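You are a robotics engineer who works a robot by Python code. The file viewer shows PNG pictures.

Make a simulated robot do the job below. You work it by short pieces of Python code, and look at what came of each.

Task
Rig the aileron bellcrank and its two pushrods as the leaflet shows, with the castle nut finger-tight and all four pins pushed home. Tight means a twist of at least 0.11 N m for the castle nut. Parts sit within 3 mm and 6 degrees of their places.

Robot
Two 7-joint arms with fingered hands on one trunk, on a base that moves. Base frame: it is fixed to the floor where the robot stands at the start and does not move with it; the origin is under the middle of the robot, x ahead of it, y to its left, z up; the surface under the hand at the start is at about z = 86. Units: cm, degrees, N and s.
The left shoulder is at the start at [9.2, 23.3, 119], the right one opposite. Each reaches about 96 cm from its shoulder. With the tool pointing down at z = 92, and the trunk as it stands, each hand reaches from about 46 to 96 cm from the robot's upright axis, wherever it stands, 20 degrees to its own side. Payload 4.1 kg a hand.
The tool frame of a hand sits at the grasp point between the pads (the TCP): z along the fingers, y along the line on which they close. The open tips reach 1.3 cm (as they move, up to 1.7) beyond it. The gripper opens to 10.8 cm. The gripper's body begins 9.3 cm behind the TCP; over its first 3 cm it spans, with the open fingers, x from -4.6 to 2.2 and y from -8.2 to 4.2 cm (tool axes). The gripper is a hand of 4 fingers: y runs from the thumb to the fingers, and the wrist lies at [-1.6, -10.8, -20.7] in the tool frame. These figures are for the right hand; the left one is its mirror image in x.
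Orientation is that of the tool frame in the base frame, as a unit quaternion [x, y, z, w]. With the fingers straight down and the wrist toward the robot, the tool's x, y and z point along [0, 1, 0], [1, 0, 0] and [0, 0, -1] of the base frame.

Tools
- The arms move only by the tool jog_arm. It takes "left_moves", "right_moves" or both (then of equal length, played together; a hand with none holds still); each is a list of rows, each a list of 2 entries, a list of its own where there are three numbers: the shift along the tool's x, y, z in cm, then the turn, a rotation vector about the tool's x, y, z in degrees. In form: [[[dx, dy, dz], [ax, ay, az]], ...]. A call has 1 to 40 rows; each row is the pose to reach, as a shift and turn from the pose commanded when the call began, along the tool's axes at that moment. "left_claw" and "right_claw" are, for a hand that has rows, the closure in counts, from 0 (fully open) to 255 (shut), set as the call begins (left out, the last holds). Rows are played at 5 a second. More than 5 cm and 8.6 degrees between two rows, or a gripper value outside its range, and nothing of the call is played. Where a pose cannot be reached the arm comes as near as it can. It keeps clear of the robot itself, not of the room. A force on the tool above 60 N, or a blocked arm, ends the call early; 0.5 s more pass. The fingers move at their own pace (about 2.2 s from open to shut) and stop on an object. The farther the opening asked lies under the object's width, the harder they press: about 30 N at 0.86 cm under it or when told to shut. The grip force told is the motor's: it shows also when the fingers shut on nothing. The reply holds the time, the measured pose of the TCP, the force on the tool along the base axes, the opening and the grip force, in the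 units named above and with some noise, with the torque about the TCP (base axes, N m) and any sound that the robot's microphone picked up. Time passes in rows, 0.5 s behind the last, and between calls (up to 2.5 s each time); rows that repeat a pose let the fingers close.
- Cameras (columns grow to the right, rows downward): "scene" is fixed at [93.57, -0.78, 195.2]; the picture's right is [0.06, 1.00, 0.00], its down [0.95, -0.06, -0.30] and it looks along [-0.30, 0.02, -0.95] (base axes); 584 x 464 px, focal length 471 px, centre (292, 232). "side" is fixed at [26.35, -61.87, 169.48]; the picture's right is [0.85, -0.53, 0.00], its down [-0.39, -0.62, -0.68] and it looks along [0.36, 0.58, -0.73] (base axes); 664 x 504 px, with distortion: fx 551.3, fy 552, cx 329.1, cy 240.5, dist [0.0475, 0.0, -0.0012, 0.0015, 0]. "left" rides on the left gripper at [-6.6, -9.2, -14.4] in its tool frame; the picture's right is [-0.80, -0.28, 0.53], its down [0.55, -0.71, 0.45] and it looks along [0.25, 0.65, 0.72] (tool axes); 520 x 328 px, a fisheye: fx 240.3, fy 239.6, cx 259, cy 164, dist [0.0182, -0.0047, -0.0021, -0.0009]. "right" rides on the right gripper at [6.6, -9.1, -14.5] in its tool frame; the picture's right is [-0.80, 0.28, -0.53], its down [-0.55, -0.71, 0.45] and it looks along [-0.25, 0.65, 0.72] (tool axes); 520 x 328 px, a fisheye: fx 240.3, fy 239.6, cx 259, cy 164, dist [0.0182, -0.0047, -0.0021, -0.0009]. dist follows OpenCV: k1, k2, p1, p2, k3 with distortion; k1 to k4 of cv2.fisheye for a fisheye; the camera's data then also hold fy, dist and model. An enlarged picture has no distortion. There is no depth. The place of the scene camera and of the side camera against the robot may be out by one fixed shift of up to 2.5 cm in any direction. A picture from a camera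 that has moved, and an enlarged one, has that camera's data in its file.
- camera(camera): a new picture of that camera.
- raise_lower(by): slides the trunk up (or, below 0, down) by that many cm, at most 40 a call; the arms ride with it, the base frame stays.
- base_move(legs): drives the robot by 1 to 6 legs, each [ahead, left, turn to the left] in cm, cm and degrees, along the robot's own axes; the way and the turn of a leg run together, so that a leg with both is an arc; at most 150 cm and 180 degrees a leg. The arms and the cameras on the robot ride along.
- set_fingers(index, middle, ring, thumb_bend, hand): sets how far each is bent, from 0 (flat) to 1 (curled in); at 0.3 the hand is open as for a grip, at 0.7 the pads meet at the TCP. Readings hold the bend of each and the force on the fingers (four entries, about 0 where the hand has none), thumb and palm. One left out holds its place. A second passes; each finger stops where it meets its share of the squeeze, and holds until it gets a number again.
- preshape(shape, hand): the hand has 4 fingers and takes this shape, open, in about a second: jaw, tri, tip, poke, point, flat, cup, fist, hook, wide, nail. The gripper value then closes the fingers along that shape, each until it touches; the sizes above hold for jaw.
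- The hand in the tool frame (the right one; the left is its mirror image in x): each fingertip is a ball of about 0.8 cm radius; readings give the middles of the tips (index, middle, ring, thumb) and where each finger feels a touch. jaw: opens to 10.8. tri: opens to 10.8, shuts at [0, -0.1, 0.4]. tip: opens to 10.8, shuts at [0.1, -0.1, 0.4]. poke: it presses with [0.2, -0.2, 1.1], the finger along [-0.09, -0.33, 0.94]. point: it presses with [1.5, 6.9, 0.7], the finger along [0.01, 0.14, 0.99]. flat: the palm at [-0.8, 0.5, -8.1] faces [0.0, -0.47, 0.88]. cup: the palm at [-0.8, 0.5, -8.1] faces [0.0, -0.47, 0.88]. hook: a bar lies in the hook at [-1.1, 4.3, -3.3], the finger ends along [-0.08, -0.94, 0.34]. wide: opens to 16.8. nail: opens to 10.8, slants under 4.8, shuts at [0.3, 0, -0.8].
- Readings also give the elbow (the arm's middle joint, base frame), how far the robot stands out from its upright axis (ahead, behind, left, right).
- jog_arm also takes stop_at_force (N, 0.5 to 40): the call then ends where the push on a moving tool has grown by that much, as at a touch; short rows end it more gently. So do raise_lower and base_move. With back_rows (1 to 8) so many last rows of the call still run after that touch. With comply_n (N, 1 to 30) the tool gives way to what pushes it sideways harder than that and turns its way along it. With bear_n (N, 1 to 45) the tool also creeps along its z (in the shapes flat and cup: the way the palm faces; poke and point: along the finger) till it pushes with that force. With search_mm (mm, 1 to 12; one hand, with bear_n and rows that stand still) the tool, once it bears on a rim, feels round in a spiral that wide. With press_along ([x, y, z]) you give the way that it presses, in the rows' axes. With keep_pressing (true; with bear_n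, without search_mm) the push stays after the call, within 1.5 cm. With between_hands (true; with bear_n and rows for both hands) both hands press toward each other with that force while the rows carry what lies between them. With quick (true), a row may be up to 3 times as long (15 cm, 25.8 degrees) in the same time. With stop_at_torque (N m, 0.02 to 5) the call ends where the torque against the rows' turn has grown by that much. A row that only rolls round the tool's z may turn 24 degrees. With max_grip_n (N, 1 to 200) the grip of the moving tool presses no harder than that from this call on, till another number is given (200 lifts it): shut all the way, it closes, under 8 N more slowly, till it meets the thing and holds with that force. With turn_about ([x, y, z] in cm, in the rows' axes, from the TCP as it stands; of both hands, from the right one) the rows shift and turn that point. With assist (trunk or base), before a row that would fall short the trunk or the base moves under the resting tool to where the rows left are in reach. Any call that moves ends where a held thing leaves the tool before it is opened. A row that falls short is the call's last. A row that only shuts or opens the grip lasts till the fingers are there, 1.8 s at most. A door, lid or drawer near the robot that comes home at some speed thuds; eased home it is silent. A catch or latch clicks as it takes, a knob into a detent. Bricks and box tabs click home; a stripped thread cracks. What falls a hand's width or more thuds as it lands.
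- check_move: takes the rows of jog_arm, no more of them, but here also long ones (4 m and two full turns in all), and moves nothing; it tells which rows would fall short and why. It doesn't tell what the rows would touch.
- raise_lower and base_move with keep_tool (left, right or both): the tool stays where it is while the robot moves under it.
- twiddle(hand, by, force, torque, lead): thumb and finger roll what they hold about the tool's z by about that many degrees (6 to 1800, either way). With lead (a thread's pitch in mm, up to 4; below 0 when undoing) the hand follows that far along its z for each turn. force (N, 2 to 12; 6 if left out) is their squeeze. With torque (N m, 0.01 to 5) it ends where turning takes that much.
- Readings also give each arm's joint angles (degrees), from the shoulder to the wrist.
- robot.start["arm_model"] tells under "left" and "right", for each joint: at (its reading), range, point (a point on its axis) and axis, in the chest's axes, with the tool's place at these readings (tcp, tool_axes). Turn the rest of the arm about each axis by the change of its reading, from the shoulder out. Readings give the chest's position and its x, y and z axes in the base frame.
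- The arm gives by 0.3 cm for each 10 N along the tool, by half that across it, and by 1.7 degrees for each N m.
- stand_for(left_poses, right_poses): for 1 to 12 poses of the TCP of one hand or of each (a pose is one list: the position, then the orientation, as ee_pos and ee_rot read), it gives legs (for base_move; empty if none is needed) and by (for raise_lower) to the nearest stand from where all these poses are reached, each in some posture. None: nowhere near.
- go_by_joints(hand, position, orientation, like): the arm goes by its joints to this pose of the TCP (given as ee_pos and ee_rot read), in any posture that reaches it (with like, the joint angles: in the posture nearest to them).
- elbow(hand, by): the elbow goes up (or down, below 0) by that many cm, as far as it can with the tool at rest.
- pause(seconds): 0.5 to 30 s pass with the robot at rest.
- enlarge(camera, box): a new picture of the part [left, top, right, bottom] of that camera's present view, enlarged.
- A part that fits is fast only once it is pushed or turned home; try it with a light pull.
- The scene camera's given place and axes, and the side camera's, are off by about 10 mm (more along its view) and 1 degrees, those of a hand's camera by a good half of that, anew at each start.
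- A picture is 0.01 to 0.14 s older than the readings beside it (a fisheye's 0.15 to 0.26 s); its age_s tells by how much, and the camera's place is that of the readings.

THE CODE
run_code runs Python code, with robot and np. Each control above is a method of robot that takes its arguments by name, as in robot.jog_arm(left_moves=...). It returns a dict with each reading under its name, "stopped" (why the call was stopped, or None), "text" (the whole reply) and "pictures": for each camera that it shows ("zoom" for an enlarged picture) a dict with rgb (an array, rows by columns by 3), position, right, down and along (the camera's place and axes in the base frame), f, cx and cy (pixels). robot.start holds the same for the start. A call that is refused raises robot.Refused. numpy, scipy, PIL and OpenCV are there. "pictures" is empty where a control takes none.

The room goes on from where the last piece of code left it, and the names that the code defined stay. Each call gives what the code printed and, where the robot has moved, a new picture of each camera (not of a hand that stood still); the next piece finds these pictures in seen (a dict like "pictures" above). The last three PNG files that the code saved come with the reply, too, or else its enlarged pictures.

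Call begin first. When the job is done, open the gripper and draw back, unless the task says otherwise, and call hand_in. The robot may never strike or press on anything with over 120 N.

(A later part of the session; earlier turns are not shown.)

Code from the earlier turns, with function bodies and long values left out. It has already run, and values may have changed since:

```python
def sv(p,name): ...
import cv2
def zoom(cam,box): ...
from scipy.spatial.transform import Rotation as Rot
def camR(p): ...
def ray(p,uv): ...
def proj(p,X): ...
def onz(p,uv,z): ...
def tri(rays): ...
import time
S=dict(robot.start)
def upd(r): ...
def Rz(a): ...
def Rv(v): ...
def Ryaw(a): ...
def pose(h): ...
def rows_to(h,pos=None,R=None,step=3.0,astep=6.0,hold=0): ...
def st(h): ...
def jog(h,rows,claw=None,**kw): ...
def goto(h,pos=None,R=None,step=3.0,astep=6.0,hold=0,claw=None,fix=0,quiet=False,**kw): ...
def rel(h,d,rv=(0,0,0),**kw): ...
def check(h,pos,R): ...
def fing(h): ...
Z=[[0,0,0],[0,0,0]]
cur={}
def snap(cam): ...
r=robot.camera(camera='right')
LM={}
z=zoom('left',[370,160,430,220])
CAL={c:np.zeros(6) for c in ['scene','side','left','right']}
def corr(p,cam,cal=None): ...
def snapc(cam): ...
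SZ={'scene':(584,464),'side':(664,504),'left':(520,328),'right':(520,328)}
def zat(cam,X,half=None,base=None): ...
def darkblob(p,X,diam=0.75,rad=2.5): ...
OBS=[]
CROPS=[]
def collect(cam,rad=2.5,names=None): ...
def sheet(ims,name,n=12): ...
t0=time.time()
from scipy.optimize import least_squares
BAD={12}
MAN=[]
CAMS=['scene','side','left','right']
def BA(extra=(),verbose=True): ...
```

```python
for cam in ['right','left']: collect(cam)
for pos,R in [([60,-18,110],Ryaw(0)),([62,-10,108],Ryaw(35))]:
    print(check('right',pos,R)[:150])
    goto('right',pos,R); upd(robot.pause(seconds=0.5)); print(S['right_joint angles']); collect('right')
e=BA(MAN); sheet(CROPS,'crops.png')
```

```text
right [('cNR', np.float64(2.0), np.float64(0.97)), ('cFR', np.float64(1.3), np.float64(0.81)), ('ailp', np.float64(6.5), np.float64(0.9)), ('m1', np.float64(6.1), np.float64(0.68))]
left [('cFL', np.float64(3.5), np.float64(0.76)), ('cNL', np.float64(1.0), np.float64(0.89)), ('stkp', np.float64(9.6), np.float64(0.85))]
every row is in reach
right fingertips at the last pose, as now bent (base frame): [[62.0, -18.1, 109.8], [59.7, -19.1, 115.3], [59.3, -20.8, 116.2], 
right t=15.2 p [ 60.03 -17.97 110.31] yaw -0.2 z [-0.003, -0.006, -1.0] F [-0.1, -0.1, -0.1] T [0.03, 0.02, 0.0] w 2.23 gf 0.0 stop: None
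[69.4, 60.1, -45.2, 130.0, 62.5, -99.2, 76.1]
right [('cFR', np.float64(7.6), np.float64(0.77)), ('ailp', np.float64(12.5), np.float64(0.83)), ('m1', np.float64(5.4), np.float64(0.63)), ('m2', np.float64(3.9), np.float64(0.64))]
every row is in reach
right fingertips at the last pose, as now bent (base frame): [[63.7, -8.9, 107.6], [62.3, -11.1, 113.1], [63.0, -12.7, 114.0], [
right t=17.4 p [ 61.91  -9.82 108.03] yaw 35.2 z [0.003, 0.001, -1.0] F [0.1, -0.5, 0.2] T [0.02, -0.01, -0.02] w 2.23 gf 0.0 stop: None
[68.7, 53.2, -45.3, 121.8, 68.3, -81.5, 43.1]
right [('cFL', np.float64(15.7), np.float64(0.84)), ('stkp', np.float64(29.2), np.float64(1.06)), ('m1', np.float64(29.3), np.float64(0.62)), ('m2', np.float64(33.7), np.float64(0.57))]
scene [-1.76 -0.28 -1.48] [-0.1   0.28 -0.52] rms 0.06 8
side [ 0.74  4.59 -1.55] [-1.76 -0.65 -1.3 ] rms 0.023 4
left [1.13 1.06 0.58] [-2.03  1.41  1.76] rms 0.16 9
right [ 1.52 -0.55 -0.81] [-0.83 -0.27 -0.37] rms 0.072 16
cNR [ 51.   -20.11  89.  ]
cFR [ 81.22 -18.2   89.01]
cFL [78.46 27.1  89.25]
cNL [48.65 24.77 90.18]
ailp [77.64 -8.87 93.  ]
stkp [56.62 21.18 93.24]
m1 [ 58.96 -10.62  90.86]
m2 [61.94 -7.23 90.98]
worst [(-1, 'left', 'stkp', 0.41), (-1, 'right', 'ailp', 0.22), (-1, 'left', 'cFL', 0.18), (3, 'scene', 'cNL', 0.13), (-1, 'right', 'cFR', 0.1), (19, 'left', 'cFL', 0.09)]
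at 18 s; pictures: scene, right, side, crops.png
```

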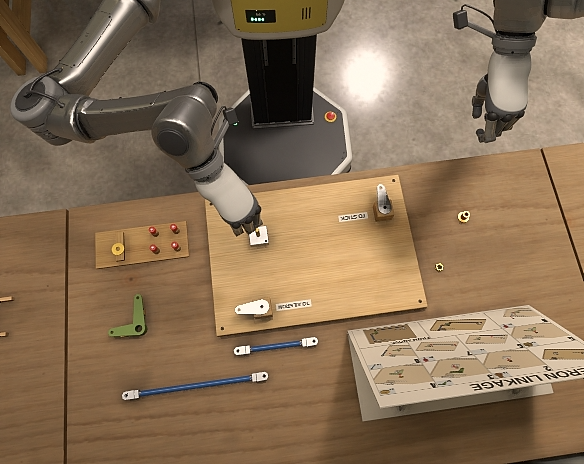

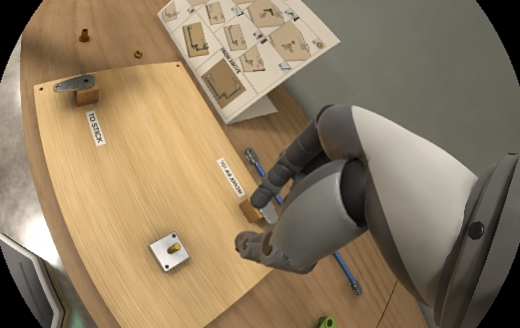

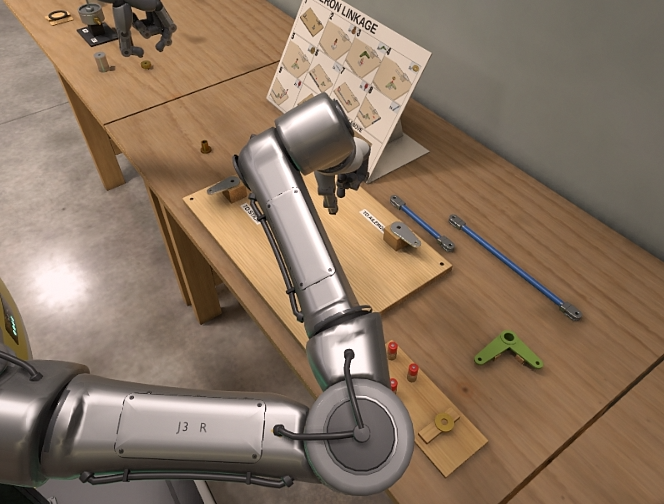

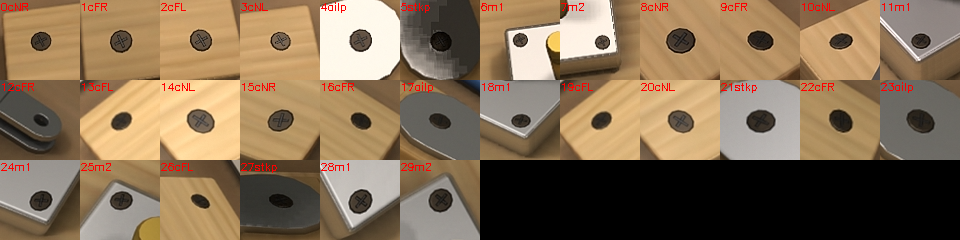

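```python
def visit(h,plist,rad=2.0):
    for pos,R in plist:
        t=check(h,pos,R)
        if not t.startswith('every row'): print('skip',pos,t[:300]); continue
        goto(h,pos,R); upd(robot.pause(seconds=0.5)); print(S[h+'_joint angles']); collect(h,rad)
collect('side')
visit('right',[([55,-22,102],Ryaw(60)),([58,-20,102],Rv([0,20,0])@Ryaw(10)),([68,-12,104],Ryaw(-35)),([56,2,104],Rv([-20,0,0])@Ryaw(0))])
e=BA(); sheet(CROPS,'crops.png')
```

```text
side [('cFR', np.float64(0.2), np.float64(0.79)), ('cNL', np.float64(0.7), np.float64(0.8)), ('ailp', np.float64(4.4), np.float64(0.78)), ('stkp', np.float64(15.5), np.float64(0.78)), ('m2', np.float64(47.6), np.float64(0.71))]
right t=19.6 p [ 55.02 -22.36 101.95] yaw 60.2 z [0.007, 0.004, -1.0] F [-0.2, -0.3, 0.2] T [0.03, -0.01, 0.05] w 2.23 gf 0.1 stop: None
[49.0, 72.7, -33.6, 128.5, 90.5, -66.8, 3.6]
right [('cNR', np.float64(19.4), np.float64(0.86)), ('cFL', np.float64(3.4), np.float64(0.77)), ('cNL', np.float64(9.3), np.float64(0.89)), ('stkp', np.float64(6.1), np.float64(0.86)), ('m1', np.float64(12.5), np.float64(0.55))]
right t=22.3 p [ 58.03 -19.81 101.96] yaw 10.6 z [-0.345, 0.002, -0.938] F [-0.7, -0.7, -0.5] T [0.03, -0.01, -0.02] w 2.23 gf 0.0 stop: None
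[64.6, 61.3, -47.0, 121.5, 78.7, -92.4, 61.0]
right [('cNR', np.float64(27.5), np.float64(0.9)), ('cFR', np.float64(13.5), np.float64(0.78)), ('ailp', np.float64(17.2), np.float64(0.83)), ('m1', np.float64(24.3), np.float64(0.59)), ('m2', np.float64(22.5), np.float64(0.6))]
right t=25.1 p [ 68.04 -12.12 104.01] yaw -35.1 z [-0.007, -0.004, -1.0] F [-0.3, -0.2, -0.1] T [0.06, -0.01, -0.02] w 2.23 gf 0.0 stop: None
[87.0, 45.8, -74.6, 109.2, 61.3, -102.9, 112.7]
right [('cFR', np.float64(15.3), np.float64(0.81)), ('ailp', np.float64(20.7), np.float64(0.86)), ('m2', np.float64(17.1), np.float64(0.72))]
right t=27.6 p [ 56.17   1.98 103.88] yaw -0.2 z [0.002, -0.343, -0.94] F [0.3, 0.2, 0.5] T [0.0, 0.02, 0.0] w 2.23 gf 0.2 stop: None
[105.2, 31.5, -88.1, 119.7, 70.1, -99.5, 102.5]
right [('cFL', np.float64(6.1), np.float64(1.13)), ('ailp', np.float64(4.7), np.float64(0.8)), ('m1', np.float64(4.4), np.float64(0.61)), ('m2', np.float64(7.9), np.float64(0.57))]
scene [-2.66  0.44  1.28] [-0.42 -0.22 -0.09] rms 0.037 8
side [ 1.22  2.71 -0.13] [-0.22 -0.14 -0.73] rms 0.462 9
left [ 0.13 -0.07  0.11] [-0.2  -0.18 -0.23] rms 0.007 5
right [0.4  0.05 0.25] [-0.93 -0.19 -0.2 ] rms 0.056 29
cNR [ 50.96 -19.79  87.65]
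cFR [ 80.82 -17.79  87.8 ]
cFL [77.74 26.9  88.04]
cNL [47.93 24.91 88.12]
ailp [77.2  -8.58 91.84]
stkp [56.2  20.96 92.03]
m1 [ 58.75 -10.38  89.56]
m2 [61.73 -7.03 89.57]
worst [(34, 'side', 'm2', 1.38), (25, 'right', 'm2', 0.11), (46, 'right', 'ailp', 0.09), (22, 'right', 'cFR', 0.08), (7, 'scene', 'm2', 0.08), (23, 'right', 'ailp', 0.08)]
at 28 s; pictures: scene, right, side, crops.png
```

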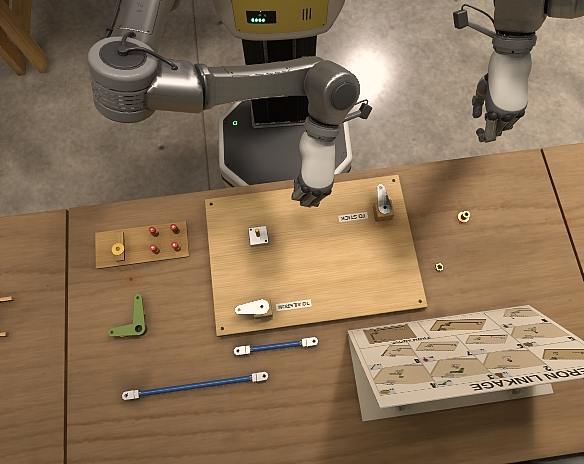

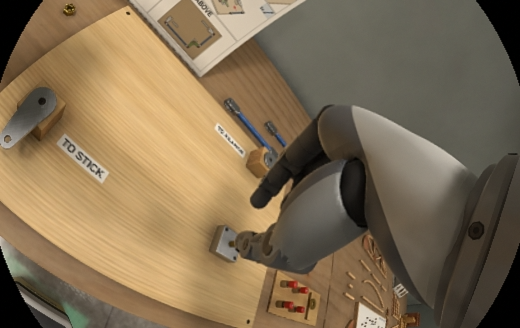

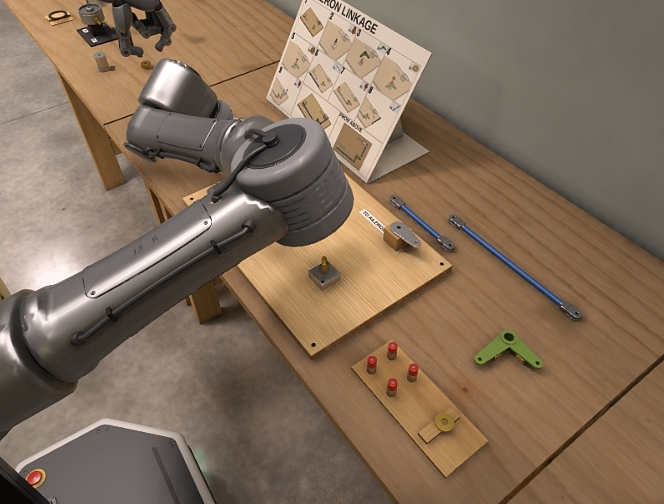

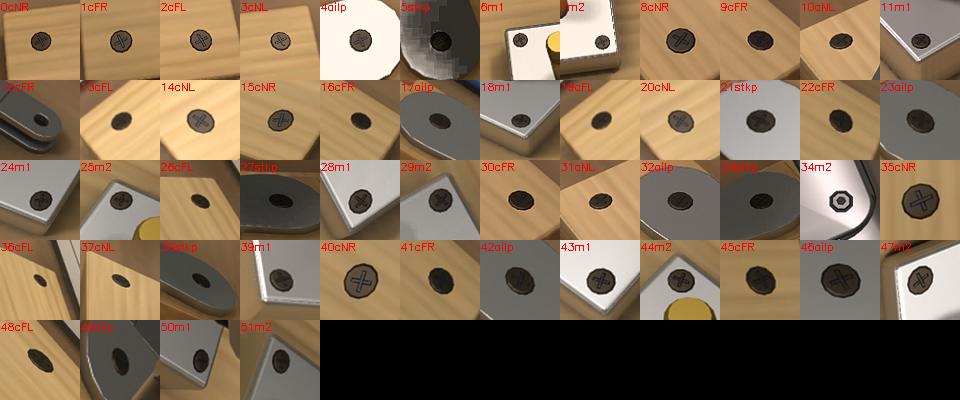

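```python
BAD.add(34); e=BA(verbose=False)
goto('right',[60,-35,108],Ryaw(0)); upd(robot.pause(seconds=0.5)); collect('right')
visit('left',[([55,28,104],Ryaw(0)),([60,12,104],Ryaw(-30)),([56,15,102],Ryaw(-60)),([56,5,102],Rv([0,20,0])@Ryaw(-10))])
e=BA(); sheet(CROPS[48:],'crops.png')
```

```text
right t=31.3 p [ 59.99 -34.93 107.89] yaw 0.4 z [-0.004, 0.001, -1.0] F [0.2, -0.3, 0.2] T [0.05, -0.01, 0.04] w 2.23 gf 0.1 stop: None
right [('cFR', np.float64(2.8), np.float64(0.87)), ('ailp', np.float64(3.0), np.float64(1.0)), ('m1', np.float64(2.4), np.float64(0.85))]
left t=33.2 p [ 55.04  28.12 103.87] yaw 0.0 z [0.0, 0.003, -1.0] F [-0.2, -0.5, 0.5] T [0.0, -0.02, -0.02] w 2.24 gf 0.1 stop: None
[66.8, 83.7, -50.3, 119.9, -108.1, 74.5, -124.7]
left [('cFL', np.float64(4.8), np.float64(0.77)), ('cNL', np.float64(4.0), np.float64(1.0)), ('stkp', np.float64(3.8), np.float64(0.85))]
left t=35.7 p [ 59.94  11.88 104.02] yaw -30.0 z [-0.001, -0.005, -1.0] F [0.5, -0.2, 0.5] T [0.03, 0.01, -0.01] w 2.24 gf 0.1 stop: None
[74.6, 61.3, -54.0, 106.6, -104.1, 70.1, -147.5]
left [('cNR', np.float64(8.3), np.float64(1.17)), ('cFR', np.float64(5.2), np.float64(0.63)), ('cFL', np.float64(7.5), np.float64(0.86)), ('ailp', np.float64(4.7), np.float64(0.83)), ('m1', np.float64(5.4), np.float64(0.68)), ('m2', np.float64(1.3), np.float64(0.63))]
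skip [56, 15, 102] left hand would fall short: row 1 (row 1: joint 7 at its end (1 is at the shoulder); short by 2.1 cm and 12.0 degrees; another posture of the arm reaches the last pose; with assist the robot looks for a place from which the rows are in reach)
left fingertips at the last pose, as now bent (base frame
left t=37.8 p [ 55.96   4.98 102.01] yaw -10.3 z [-0.342, 0.005, -0.94] F [0.4, 0.5, -0.3] T [0.01, 0.0, 0.03] w 2.24 gf 0.1 stop: None
[82.3, 46.7, -60.4, 98.1, -99.8, 88.9, -121.6]
left [('cNR', np.float64(14.6), np.float64(1.04)), ('cFR', np.float64(9.7), np.float64(0.85)), ('ailp', np.float64(7.1), np.float64(0.83)), ('stkp', np.float64(2.2), np.float64(0.87)), ('m1', np.float64(11.1), np.float64(0.61)), ('m2', np.float64(8.2), np.float64(0.58))]
scene [-1.74  0.38  1.04] [-0.37  0.26 -0.35] rms 0.039 8
side [ 1.24  2.36 -0.08] [-0.03 -0.17 -0.76] rms 0.011 8
left [-0.06  0.04  0.39] [-0.37 -0.47 -0.29] rms 0.066 20
right [ 0.41 -0.11  0.23] [-0.71 -0.28 -0.11] rms 0.067 32
cNR [ 50.97 -19.86  87.9 ]
cFR [ 80.83 -17.87  87.87]
cFL [77.84 26.87 87.94]
cNL [48.05 24.97 87.97]
ailp [77.25 -8.62 91.86]
stkp [56.3  21.01 91.9 ]
m1 [ 58.78 -10.42  89.64]
m2 [61.74 -7.02 89.7 ]
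worst [(40, 'right', 'cNR', 0.15), (16, 'right', 'cFR', 0.13), (55, 'left', 'cFL', 0.13), (17, 'right', 'ailp', 0.12), (61, 'left', 'ailp', 0.12), (60, 'left', 'cFL', 0.12)]
at 38 s; pictures: scene, right, left, side, crops.png
```

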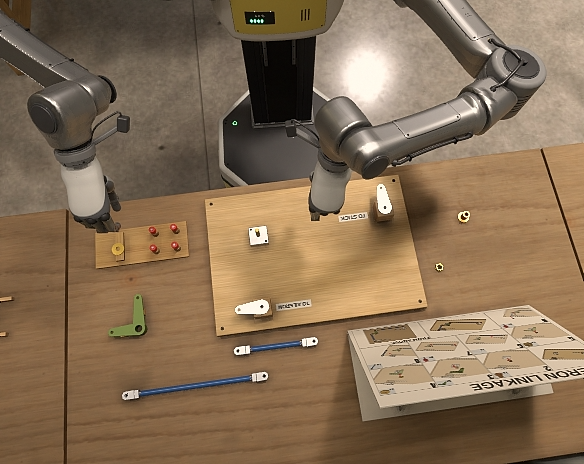

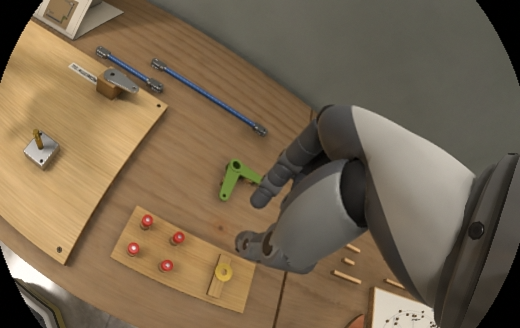

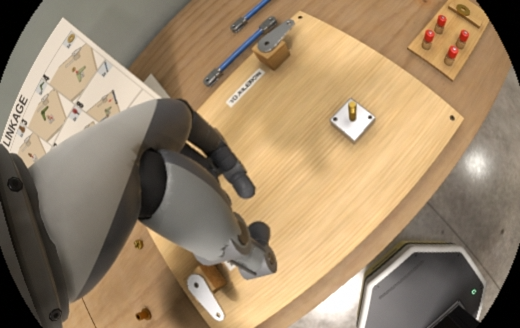

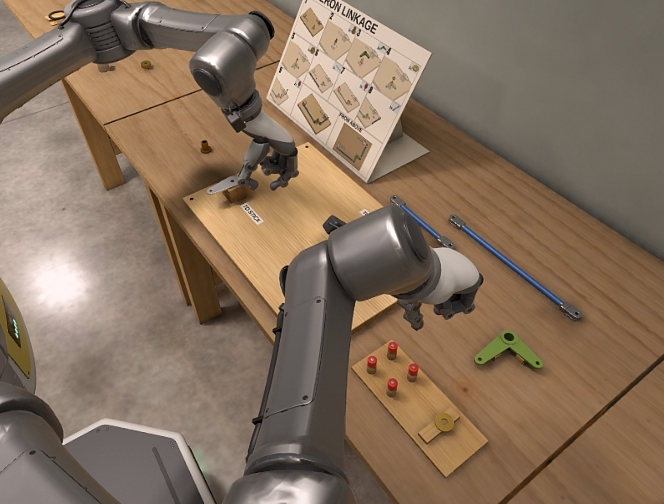

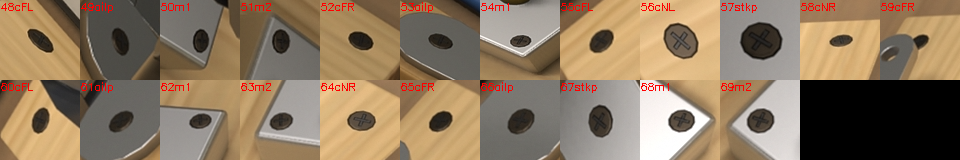

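```python
BAD.add(59)
np.set_printoptions(precision=3)
for i in range(4):
    upd(robot.pause(seconds=0.5)); print(S['left_ee_pos'],S['left_ee_rot'],S['right_ee_pos'],S['right_ee_rot'],S['robot x, y, heading'],S['chest position'])
    for j in range(2):
        z=zat('left',LM['m1']); d=darkblob(z,LM['m1'],0.5); print('   ',z['raw']['position'],z['raw']['along'].tolist(),z['raw']['right'].tolist(),np.array(d[1:3])-[z['cx'],z['cy']],z['f'])
np.set_printoptions(precision=2)
```

```text
[55.99, 4.94, 102.01] [0.753, 0.635, -0.131, -0.113] [59.97, -35.02, 108.03] [0.705, 0.709, 0.0, -0.003] [0.17, -0.04, 0.1] [0.52, -0.19, 116.7]
    [ 51.47   0.02 119.02] [0.3966, 0.1395, -0.9073] [-0.5713, -0.7361, -0.363] [ 574.891 -241.957] 1143.8
    [ 51.47   0.02 119.02] [0.3966, 0.1395, -0.9073] [-0.5713, -0.7361, -0.363] [ 574.88  -241.932] 1143.8
[55.99, 4.94, 102.01] [0.753, 0.635, -0.131, -0.113] [59.97, -35.02, 108.03] [0.705, 0.709, 0.0, -0.003] [0.17, -0.04, 0.1] [0.52, -0.18, 116.7]
    [ 51.46   0.02 119.02] [0.3966, 0.1395, -0.9073] [-0.5713, -0.7361, -0.363] [ 574.981 -242.126] 1143.8
    [ 51.46   0.02 119.02] [0.3966, 0.1395, -0.9073] [-0.5713, -0.7361, -0.363] [ 574.962 -242.107] 1143.8
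[55.99, 4.94, 102.01] [0.753, 0.635, -0.131, -0.113] [59.97, -35.01, 108.03] [0.705, 0.709, 0.0, -0.003] [0.17, -0.04, 0.1] [0.52, -0.18, 116.7]
    [ 51.46   0.02 119.02] [0.3966, 0.1395, -0.9073] [-0.5713, -0.7361, -0.3629] [ 574.925 -242.072] 1143.8
    [ 51.46   0.02 119.02] [0.3966, 0.1395, -0.9073] [-0.5713, -0.7361, -0.3629] [ 574.909 -242.091] 1143.8
[55.99, 4.94, 102.01] [0.753, 0.635, -0.131, -0.113] [59.97, -35.01, 108.03] [0.705, 0.709, 0.0, -0.003] [0.17, -0.04, 0.1] [0.52, -0.18, 116.7]
    [ 51.46   0.02 119.02] [0.3966, 0.1395, -0.9073] [-0.5713, -0.7361, -0.363] [ 574.929 -242.107] 1143.8
    [ 51.46   0.02 119.02] [0.3966, 0.1395, -0.9073] [-0.5713, -0.7361, -0.363] [ 574.929 -242.107] 1143.8
at 40 s; pictures: scene, side, 194_zoom.png, 196_zoom.png, 197_zoom.png
```

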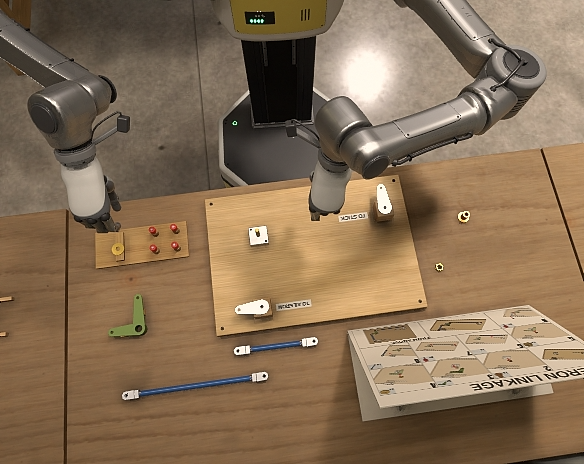

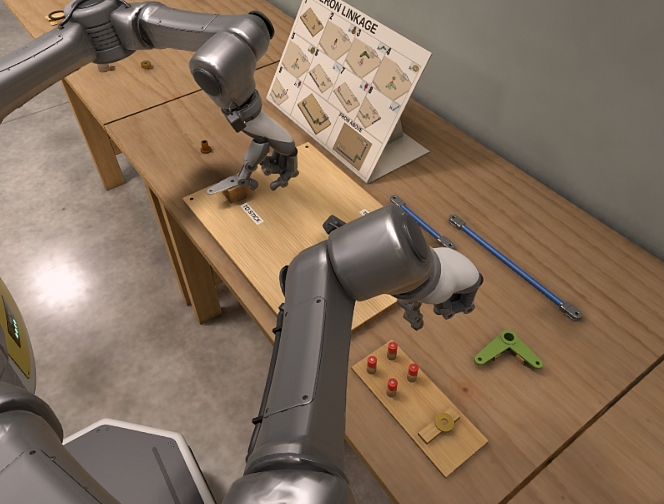

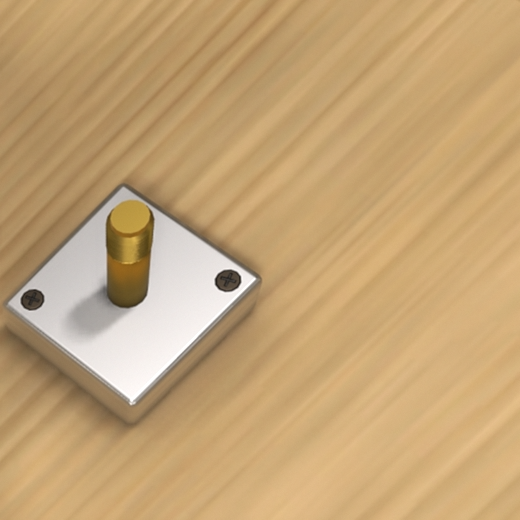

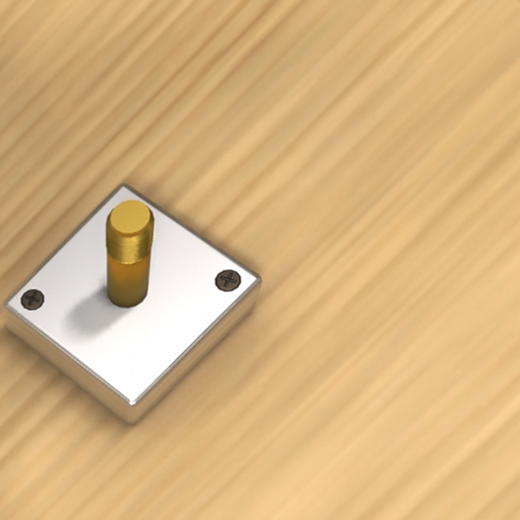

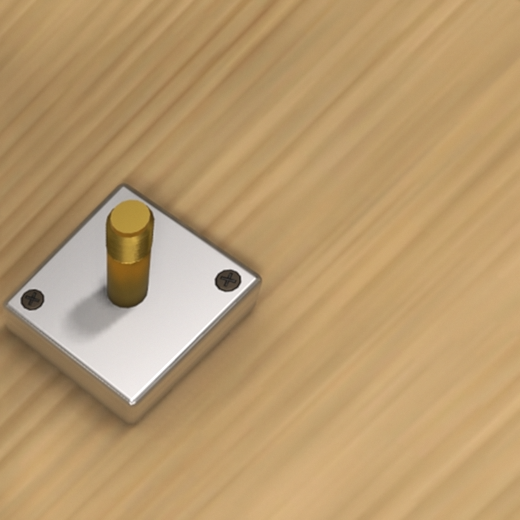

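```python
def BA2(fs=True,pp=0.0,pr_rot=0.002):
    names=list(LM); obs=[o for i,o in enumerate(OBS) if i not in BAD]
    pre=[];keys=[]
    for cam,n,p,uv in obs:
        Rg=camR(p);u,s_,vt=np.linalg.svd(Rg); Rg2=u@vt
        dc=np.array([(uv[0]+0.5-p['cx'])/p['f'],(uv[1]+0.5-p['cy'])/p['f'],1])
        k=(cam,)+tuple(np.round(np.array(p['position'])/2).astype(int))
        if k not in keys: keys.append(k)
        pre.append((CAMS.index(cam),names.index(n),Rg2,np.array(p['position']),dc,keys.index(k)))
    ci,li,Rg,O,D,ki=[np.array([a[j] for a in pre]) for j in range(6)]
    nL=len(names)*3
    def res(x,raw=False):
        C=x[:24].reshape(4,6);L=x[24:24+nL].reshape(-1,3);F=x[24+nL:28+nL];PP=x[28+nL:].reshape(-1,6)
        v=np.einsum('nij,nj->ni',Rg,L[li]-O-PP[ki,:3]*pp)-C[ci,:3]
        v=np.einsum('nij,nj->ni',Rot.from_rotvec(C[ci,3:]+PP[ki,3:]*pr_rot*(pp>0)).as_matrix(),v)
        D2=D.copy(); D2[:,:2]*=(1+F[ci]*fs)[:,None]; D2/=np.linalg.norm(D2,axis=1)[:,None]
        e=np.cross(v,D2)
        if raw: return np.linalg.norm(e,axis=1)
        return np.r_[e.ravel()/0.02,(C[:2,:3]/2.5).ravel(),(C[2:,:3]/0.6).ravel(),(C[:,3:]/0.015).ravel(),F/0.02,PP.ravel()]
    x0=np.r_[np.array([CAL[c] for c in CAMS]).ravel(),np.array([LM[n] for n in names]).ravel(),np.zeros(4),np.zeros(6*len(keys))]
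    s=least_squares(res,x0); e=res(s.x,True)
    for i,c in enumerate(CAMS): print(c,s.x[6*i:6*i+3],np.degrees(s.x[6*i+3:6*i+6]),'f%.4f'%s.x[24+nL+i],'rms',np.sqrt(np.mean(e[ci==i]**2)).round(3))
    print(s.x[24:24+nL].reshape(-1,3).round(2).tolist())
    if pp>0:
        for k,v in zip(keys,s.x[28+nL:].reshape(-1,6)): print(k[0],np.array(k[1:])*2,v[:3]*pp,np.degrees(v[3:]*pr_rot))
    return s,names
BA2(False);BA2(True);s,names=BA2(False,0.06)
```

```text
scene [-1.86  0.49  1.07] [-0.43  0.2  -0.35] f0.0000 rms 0.04
side [ 1.24  2.48 -0.07] [-0.09 -0.17 -0.78] f0.0000 rms 0.013
left [-0.06  0.06  0.42] [-0.42 -0.45 -0.3 ] f0.0000 rms 0.069
right [ 0.4  -0.1   0.25] [-0.73 -0.25 -0.14] f0.0000 rms 0.065
[[50.96, -19.85, 87.86], [80.83, -17.87, 87.84], [77.84, 26.87, 87.93], [48.06, 24.99, 87.97], [77.26, -8.62, 91.84], [56.31, 21.02, 91.89], [58.78, -10.41, 89.61], [61.74, -7.02, 89.68]]
scene [-1.65  0.52  2.27] [-0.45  0.31 -0.38] f0.0115 rms 0.036
side [ 1.24  2.4  -0.14] [-0.05 -0.16 -0.78] f-0.0005 rms 0.013
left [-0.11  0.07  0.21] [-0.43 -0.53 -0.3 ] f-0.0070 rms 0.065
right [ 0.4  -0.08  0.19] [-0.76 -0.23 -0.13] f-0.0023 rms 0.066
[[50.95, -19.86, 87.88], [80.83, -17.87, 87.81], [77.86, 26.88, 87.89], [48.05, 24.99, 87.95], [77.26, -8.61, 91.82], [56.31, 21.03, 91.87], [58.77, -10.41, 89.61], [61.73, -7.02, 89.67]]
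scene [-1.64  0.04  0.85] [-0.14  0.29 -0.64] f-0.0000 rms 0.019
side [ 0.85  1.92 -0.18] [ 0.21 -0.41 -0.85] f0.0000 rms 0.003
left [ 0.06 -0.03  0.45] [-0.42 -0.2  -0.51] f0.0000 rms 0.008
right [ 0.29 -0.41  0.13] [-0.31 -0.52 -0.  ] f-0.0000 rms 0.007
[[50.97, -19.81, 87.83], [80.89, -17.97, 87.8], [78.15, 26.93, 87.72], [48.22, 25.09, 87.73], [77.32, -8.68, 91.8], [56.47, 21.1, 91.73], [58.81, -10.41, 89.62], [61.78, -7.04, 89.62]]
scene [ 94   0 196] [-0. -0. -0.] [-0.    0.01 -0.01]
side [ 26 -62 170] [-0. -0. -0.] [ 0.   -0.01 -0.02]
left [ 40  28 130] [ 0.02  0.   -0.01] [0.   0.01 0.01]
right [ 44 -24 130] [0.02 0.04 0.01] [-0.15  0.05 -0.03]
right [ 50 -12 124] [-0.01 -0.03 -0.01] [ 0.01 -0.01  0.08]
right [ 50 -10 122] [ 0.04 -0.01  0.  ] [ 0.01 -0.04  0.01]
right [ 44 -26 116] [-0.01  0.02 -0.01] [ 0.06 -0.   -0.02]
right [ 54 -14 120] [-0.04 -0.04  0.01] [ 0.09 -0.03  0.02]
right [ 64  -2 118] [0.02 0.   0.04] [-0.05 -0.04 -0.04]
right [ 48  14 116] [-0.02  0.02  0.  ] [-0.04  0.08 -0.05]
right [ 50 -28 122] [ 0.01  0.   -0.02] [ 0.05 -0.01  0.02]
left [ 46  22 118] [-0.04  0.03  0.06] [-0.03  0.08 -0.03]
left [ 48  10 118] [ 0.   -0.05 -0.07] [-0.04 -0.11  0.02]
left [ 52   0 120] [0.01 0.02 0.02] [ 0.06  0.02 -0.01]
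at 40 s; pictures: none, as the robot has not moved
```

```python
for i,c in enumerate(CAMS): CAL[c]=s.x[6*i:6*i+6].copy()
for i,n in enumerate(names): LM[n]=s.x[24+3*i:27+3*i].copy()
from scipy.ndimage import map_coordinates
from scipy.optimize import minimize
def circ(c,r,n=72,a0=0,a1=360,R=None):
    t=np.radians(np.linspace(a0,a1,n,endpoint=(a1-a0)<360)); q=np.c_[r*np.cos(t),r*np.sin(t),0*t]
    if R is not None: q=q@R.T
    return np.array(c,float)+q
def draw(p,curves=(),pts=(),scale=1,crop=None,col=(0,255,255)):
    im=p['rgb'].copy(); x0=y0=0
    if crop is not None:
        X,hw=crop; u,v=proj(p,X); x0=int(round(u-hw));y0=int(round(v-hw)); pad=2000
        im=np.pad(im,((pad,pad),(pad,pad),(0,0)))[y0+pad:y0+pad+2*hw,x0+pad:x0+pad+2*hw].copy()
    if scale!=1: im=cv2.resize(im,None,fx=scale,fy=scale,interpolation=cv2.INTER_CUBIC)
    for c in curves:
        uv=(proj(p,c)-[x0,y0])*scale-0.5
        for q in uv: cv2.circle(im,tuple(int(a) for a in np.round(q*16)),12,col,-1,cv2.LINE_AA,4)
    for X in pts:
        q=(proj(p,X)-[x0,y0])*scale-0.5; cv2.drawMarker(im,tuple(int(round(a)) for a in q),(255,0,255),cv2.MARKER_CROSS,10,1)
    return im
def hcat(ims):
    H=max(i.shape[0] for i in ims); return np.hstack([np.pad(i,((0,H-i.shape[0]),(0,0),(0,0))) for i in ims])
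def edgefit(views,fn,x0,sig=(3,1.5,0.8),steps=None):
    # fn(x,p)-> list of 3D curves ; maximise colour gradient across curve
    x=np.array(x0,float)
    for sg in sig:
        G=[]
        for p in views:
            im=cv2.GaussianBlur(p['rgb'].astype(np.float32),(0,0),sg)
            G.append((cv2.Sobel(im,-1,1,0)/8,cv2.Sobel(im,-1,0,1)/8))
        def cost(x):
            tot=0
            for p,(gx,gy) in zip(views,G):
                for c in fn(x,p):
                    uv=proj(p,c)-0.5; t=np.gradient(uv,axis=0); t/=np.linalg.norm(t,axis=1)[:,None]+1e-9
                    m=uv.astype(np.float32)
                    a=np.stack([map_coordinates(gx[...,k],[uv[:,1],uv[:,0]],order=1) for k in range(3)],1)
                    b=np.stack([map_coordinates(gy[...,k],[uv[:,1],uv[:,0]],order=1) for k in range(3)],1)
                    g=np.linalg.norm(a*t[:,1:2]-b*t[:,0:1],axis=1)
                    tot+=np.sqrt(g+0.3).sum()
            return -tot
        stp=(np.full(len(x),0.02) if steps is None else np.array(steps))*sg
        sim=np.vstack([x]+[x+np.eye(len(x))[i]*stp[i] for i in range(len(x))])
        x=minimize(cost,x,method='Nelder-Mead',options=dict(initial_simplex=sim,xatol=5e-4,fatol=1e-3,maxiter=1500)).x
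    return x
STUD=(LM['m1']+LM['m2'])/2
zs=zat('left',STUD+[0,0,1.5],30)
sc=corr(cur['scene'],'scene'); sd=corr(cur['side'],'side')
for n,a,b in [('washer',(118,249),(444.5,423)),('crankhub',(139,328.5),(509,336.5)),('bush',(466,214),(204,142)),('nut',(439,267),(266,148)),('longrodR',(127,396),(576,313))]:
    print(n,tri([ray(sc,a),ray(sd,b)]))
goto('left',[58,44,99],Ryaw(0),claw=150); upd(robot.pause(seconds=0.5)); snap('left')
sv(draw(zs,[circ(STUD,0.4),circ(STUD+[0,0,3.2],0.4)]),'a.png')
```

```text
washer (array([ 60.54, -42.06,  87.56]), [0.02, 0.02])
crankhub (array([ 79.54, -36.49,  88.08]), [0.023, 0.023])
bush (array([58.37, 40.9 , 88.38]), [0.043, 0.043])
nut (array([70.37, 32.84, 86.8 ]), [0.037, 0.037])
longrodR (array([ 93.6 , -39.  ,  87.08]), [0.034, 0.034])
left t=44.2 p [58.18 43.98 98.8 ] yaw -0.2 z [-0.001, -0.004, -1.0] F [0.4, 0.5, 0.2] T [-0.01, -0.01, -0.01] w 4.31 gf 0.1 stop: None
at 45 s; pictures: scene, left, side, a.png
```

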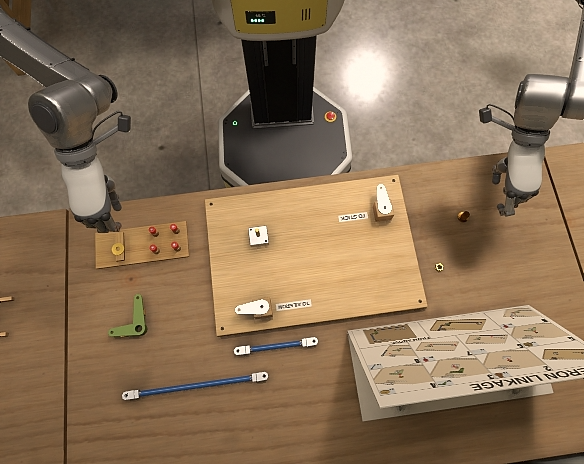

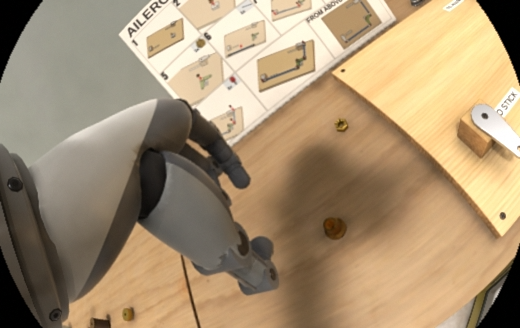

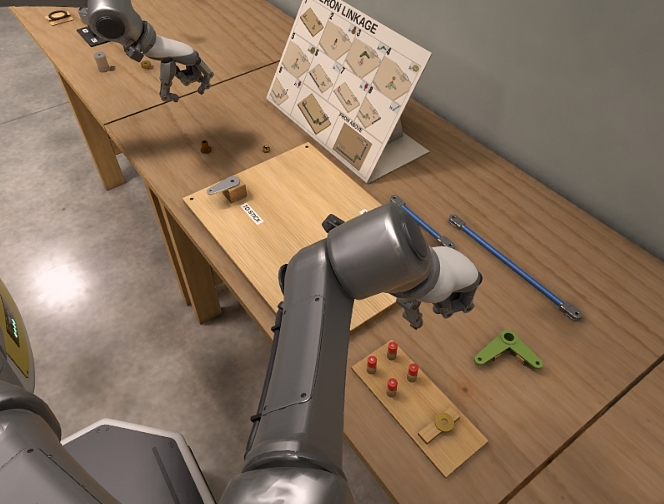

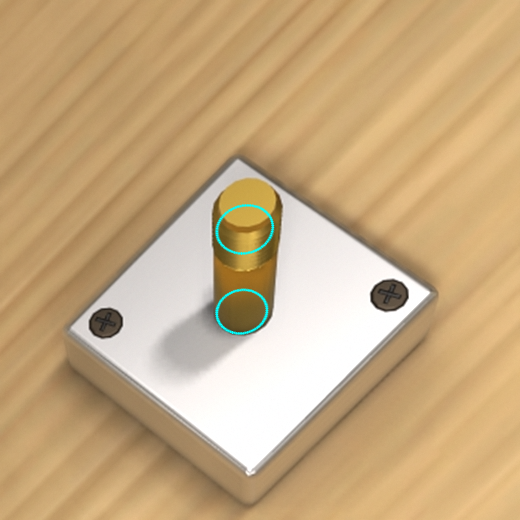

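```python
zs2=zat('right',STUD+[0,0,2],25); zs3=zat('scene',STUD+[0,0,2])
print(tri([ray(zs,(248,202)),(STUD,np.array([0,0,1.]))]))
BU=np.array([58.37,40.9,88.38]); NUT=np.array([70.37,32.84,86.8])
zb=[zat('left',BU-[0,0,1],22),zat('side',BU),zat('scene',BU)]
zn=[zat('left',NUT,22),zat('side',NUT),zat('scene',NUT)]
sv(hcat([draw(zb[0],crop=(BU-[0,0,1],220)),draw(zb[1],crop=(BU-[0,0,1],73),scale=3),draw(zb[2],crop=(BU-[0,0,1],73),scale=3)]),'a.png')
sv(hcat([draw(zn[0],crop=(NUT,110),scale=2),draw(zn[1],crop=(NUT,55),scale=4),draw(zn[2],crop=(NUT,55),scale=4)]),'b.png')
sv(hcat([zs2['rgb'],zs3['rgb']]),'c.png')
```

```text
(array([60.28, -8.74, 93.74]), [0.016, 0.016])
at 45 s; pictures: a.png, b.png, c.png
```

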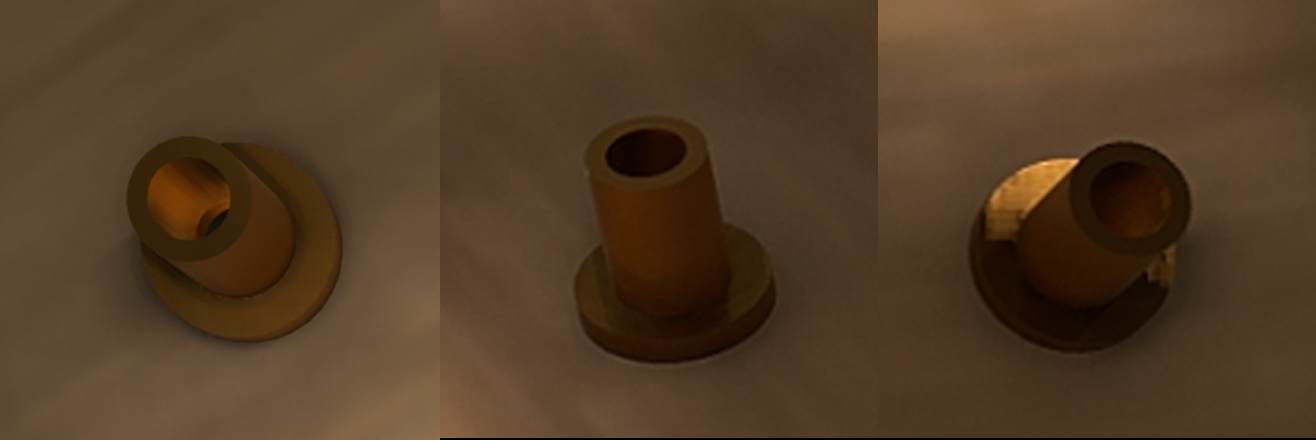

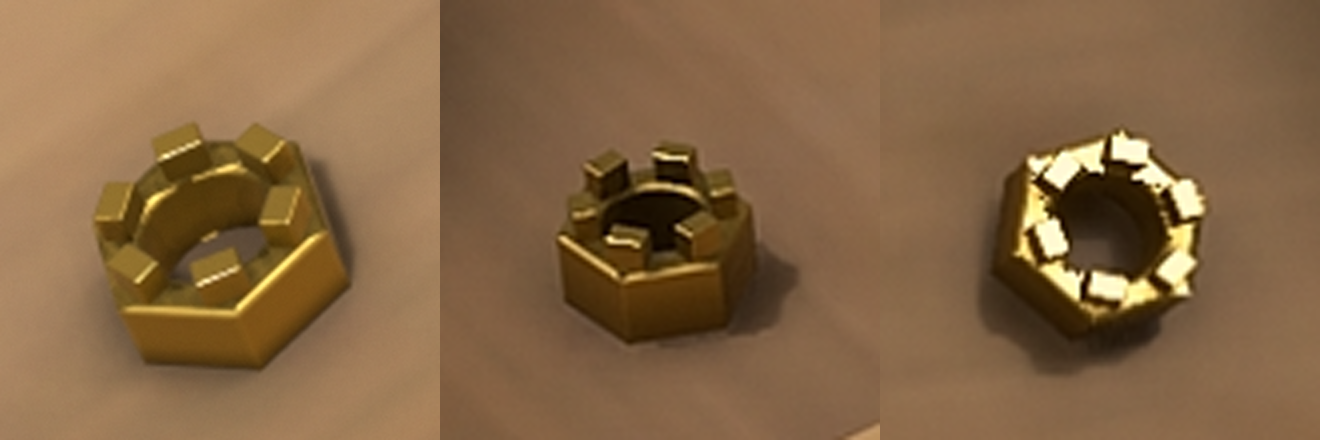

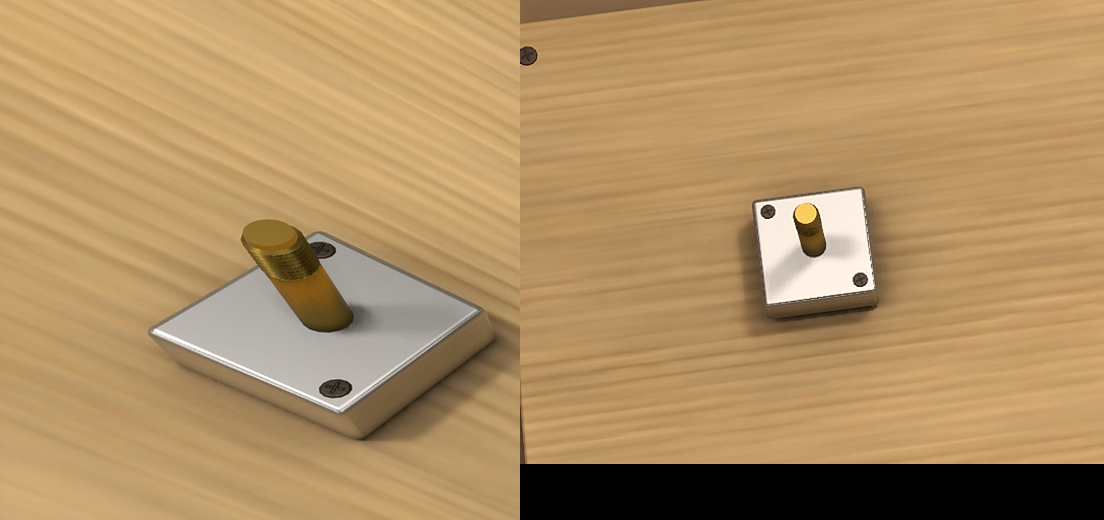

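```python
def cpx(p,X,hw,scale,uv,xoff=0):
    u,v=proj(p,X); return (int(round(u-hw))+(uv[0]-xoff)/scale,int(round(v-hw))+uv[1]/scale)
c0=BU-[0,0,1]
T,_=tri([ray(zb[0],cpx(zb[0],c0,220,1,(189,198))),ray(zb[1],cpx(zb[1],c0,73,3,(645,153),440)),ray(zb[2],cpx(zb[2],c0,73,3,(1130,199),878))]); print(T,_)
x=edgefit(zb,lambda x,p:[circ(x[:3],x[3]),circ(x[:3],x[4])],np.r_[T,0.7,0.47],sig=(1.5,0.8)); print('bush top',x)
BT=x[:3].copy()
def facing(p,c): 
    d=p['position']-c; return np.degrees(np.arctan2(d[1],d[0]))
y=edgefit(zb,lambda y,p:[circ([BT[0],BT[1],y[0]],y[2],40,facing(p,BT)-100,facing(p,BT)+100),circ([BT[0],BT[1],y[1]],y[2],40,facing(p,BT)-70,facing(p,BT)+70)],[86.4,86.0,1.2],sig=(1.5,0.8)); print('flange',y)
cv=[circ(BT,x[3]),circ(BT,x[4]),circ([BT[0],BT[1],y[0]],y[2]),circ([BT[0],BT[1],y[1]],y[2])]
sv(hcat([draw(zb[0],cv,crop=(c0,220)),draw(zb[1],cv,crop=(c0,73),scale=3),draw(zb[2],cv,crop=(c0,73),scale=3)]),'a.png')
x=edgefit([zs,zs2,zs3],lambda x,p:[circ(x[:3],x[3])],[60.28,-8.74,93.74,0.36],sig=(1.5,0.8)); print('stud top',x)
ST=x[:3].copy()
cv=[circ(ST,x[3]),circ(ST-[0,0,0.15],0.45),circ(ST-[0,0,1.4],0.45),circ(STUD,0.42)]
sv(hcat([draw(z,cv,crop=(STUD+[0,0,2],110),scale=2) for z in [zs,zs2,zs3]]),'b.png')
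```

```text
[58.44 40.98 88.35] [0.014, 0.03, 0.02]
bush top [58.45 40.98 88.36  0.8   0.53]
flange [86.32 85.92  1.31]
stud top [60.3  -8.75 93.67  0.4 ]
at 45 s; pictures: a.png, b.png
```

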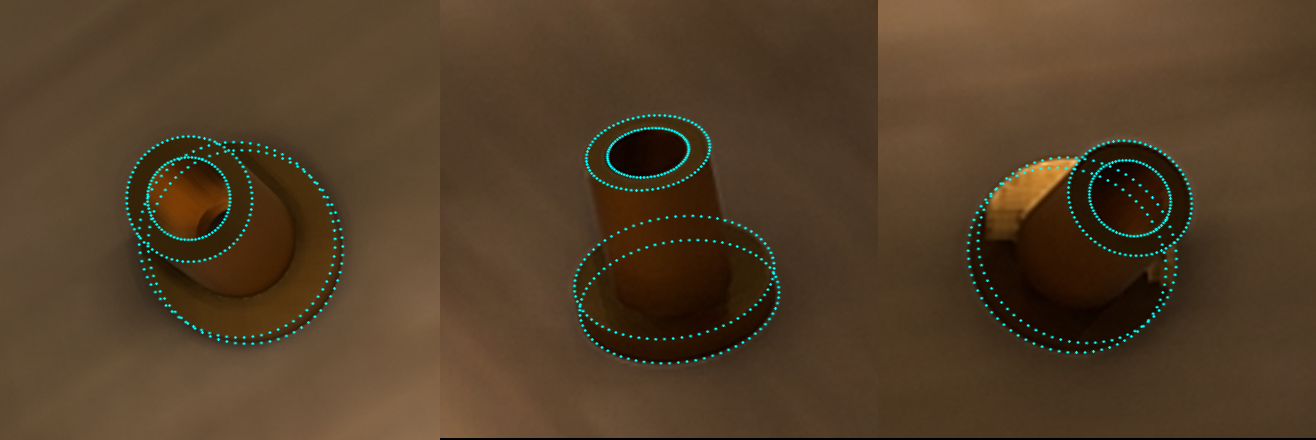

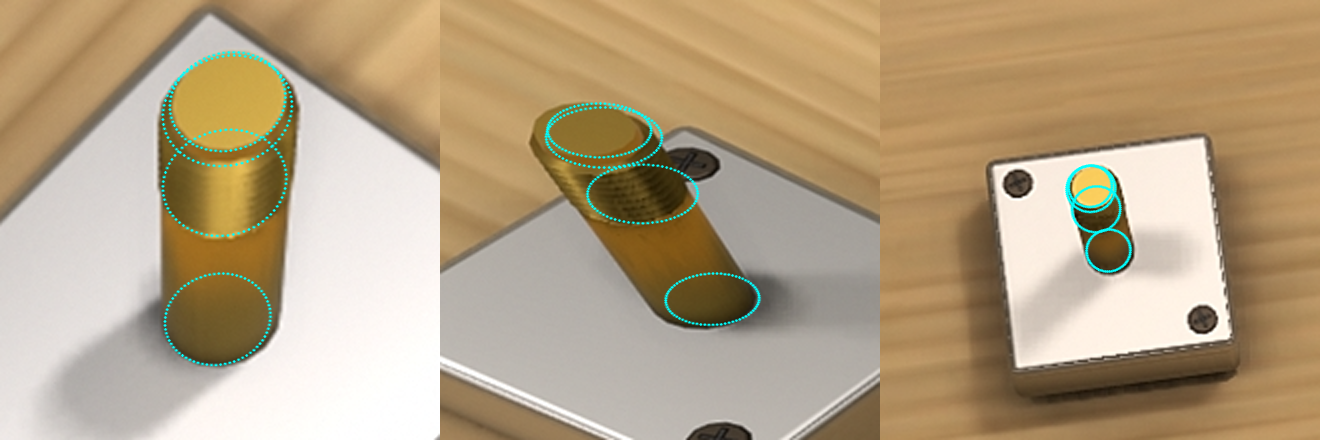

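```python
upd(robot.preshape(shape='tri',hand='left')); fing('left')
ims=[]
for c in [170,215]:
    jog('left',[Z]*3,c); fing('left')
    p,R=pose('left'); snap('left')
    ims.append(zat('left',p,70)['rgb']); ims.append(zat('side',p+[0,0,3])['rgb'])
sv(hcat(ims[:2]),'a.png'); sv(hcat(ims[2:]),'b.png')
```

```text
tri w 10.13 bend [0.31, 0.33, 0.95, 0.35] tips [[-0.8, 5.74, 0.51], [0.95, 5.77, 0.35], [2.79, -0.88, -5.97], [0.7, -6.04, 0.17]] ff [0.0, 0.0, 0.0, 0.1, 0.0, 0.0] gf 0.0
tri w 3.6 bend [0.57, 0.57, 0.95, 0.57] tips [[-0.98, 2.52, 0.35], [0.82, 2.38, 0.37], [2.79, -0.88, -5.97], [0.16, -2.64, 0.29]] ff [0.0, 0.0, 0.0, 0.0, 0.0, 0.0] gf 0.0
tri w 1.49 bend [0.63, 0.64, 0.95, 0.65] tips [[-1.07, 1.55, 0.47], [0.95, 1.58, 0.32], [2.77, -0.8, -5.93], [0.01, -1.71, 0.41]] ff [0.1, 0.0, 0.0, 0.1, 0.1, 0.0] gf 0.1
at 50 s; pictures: scene, left, side, a.png, b.png
```

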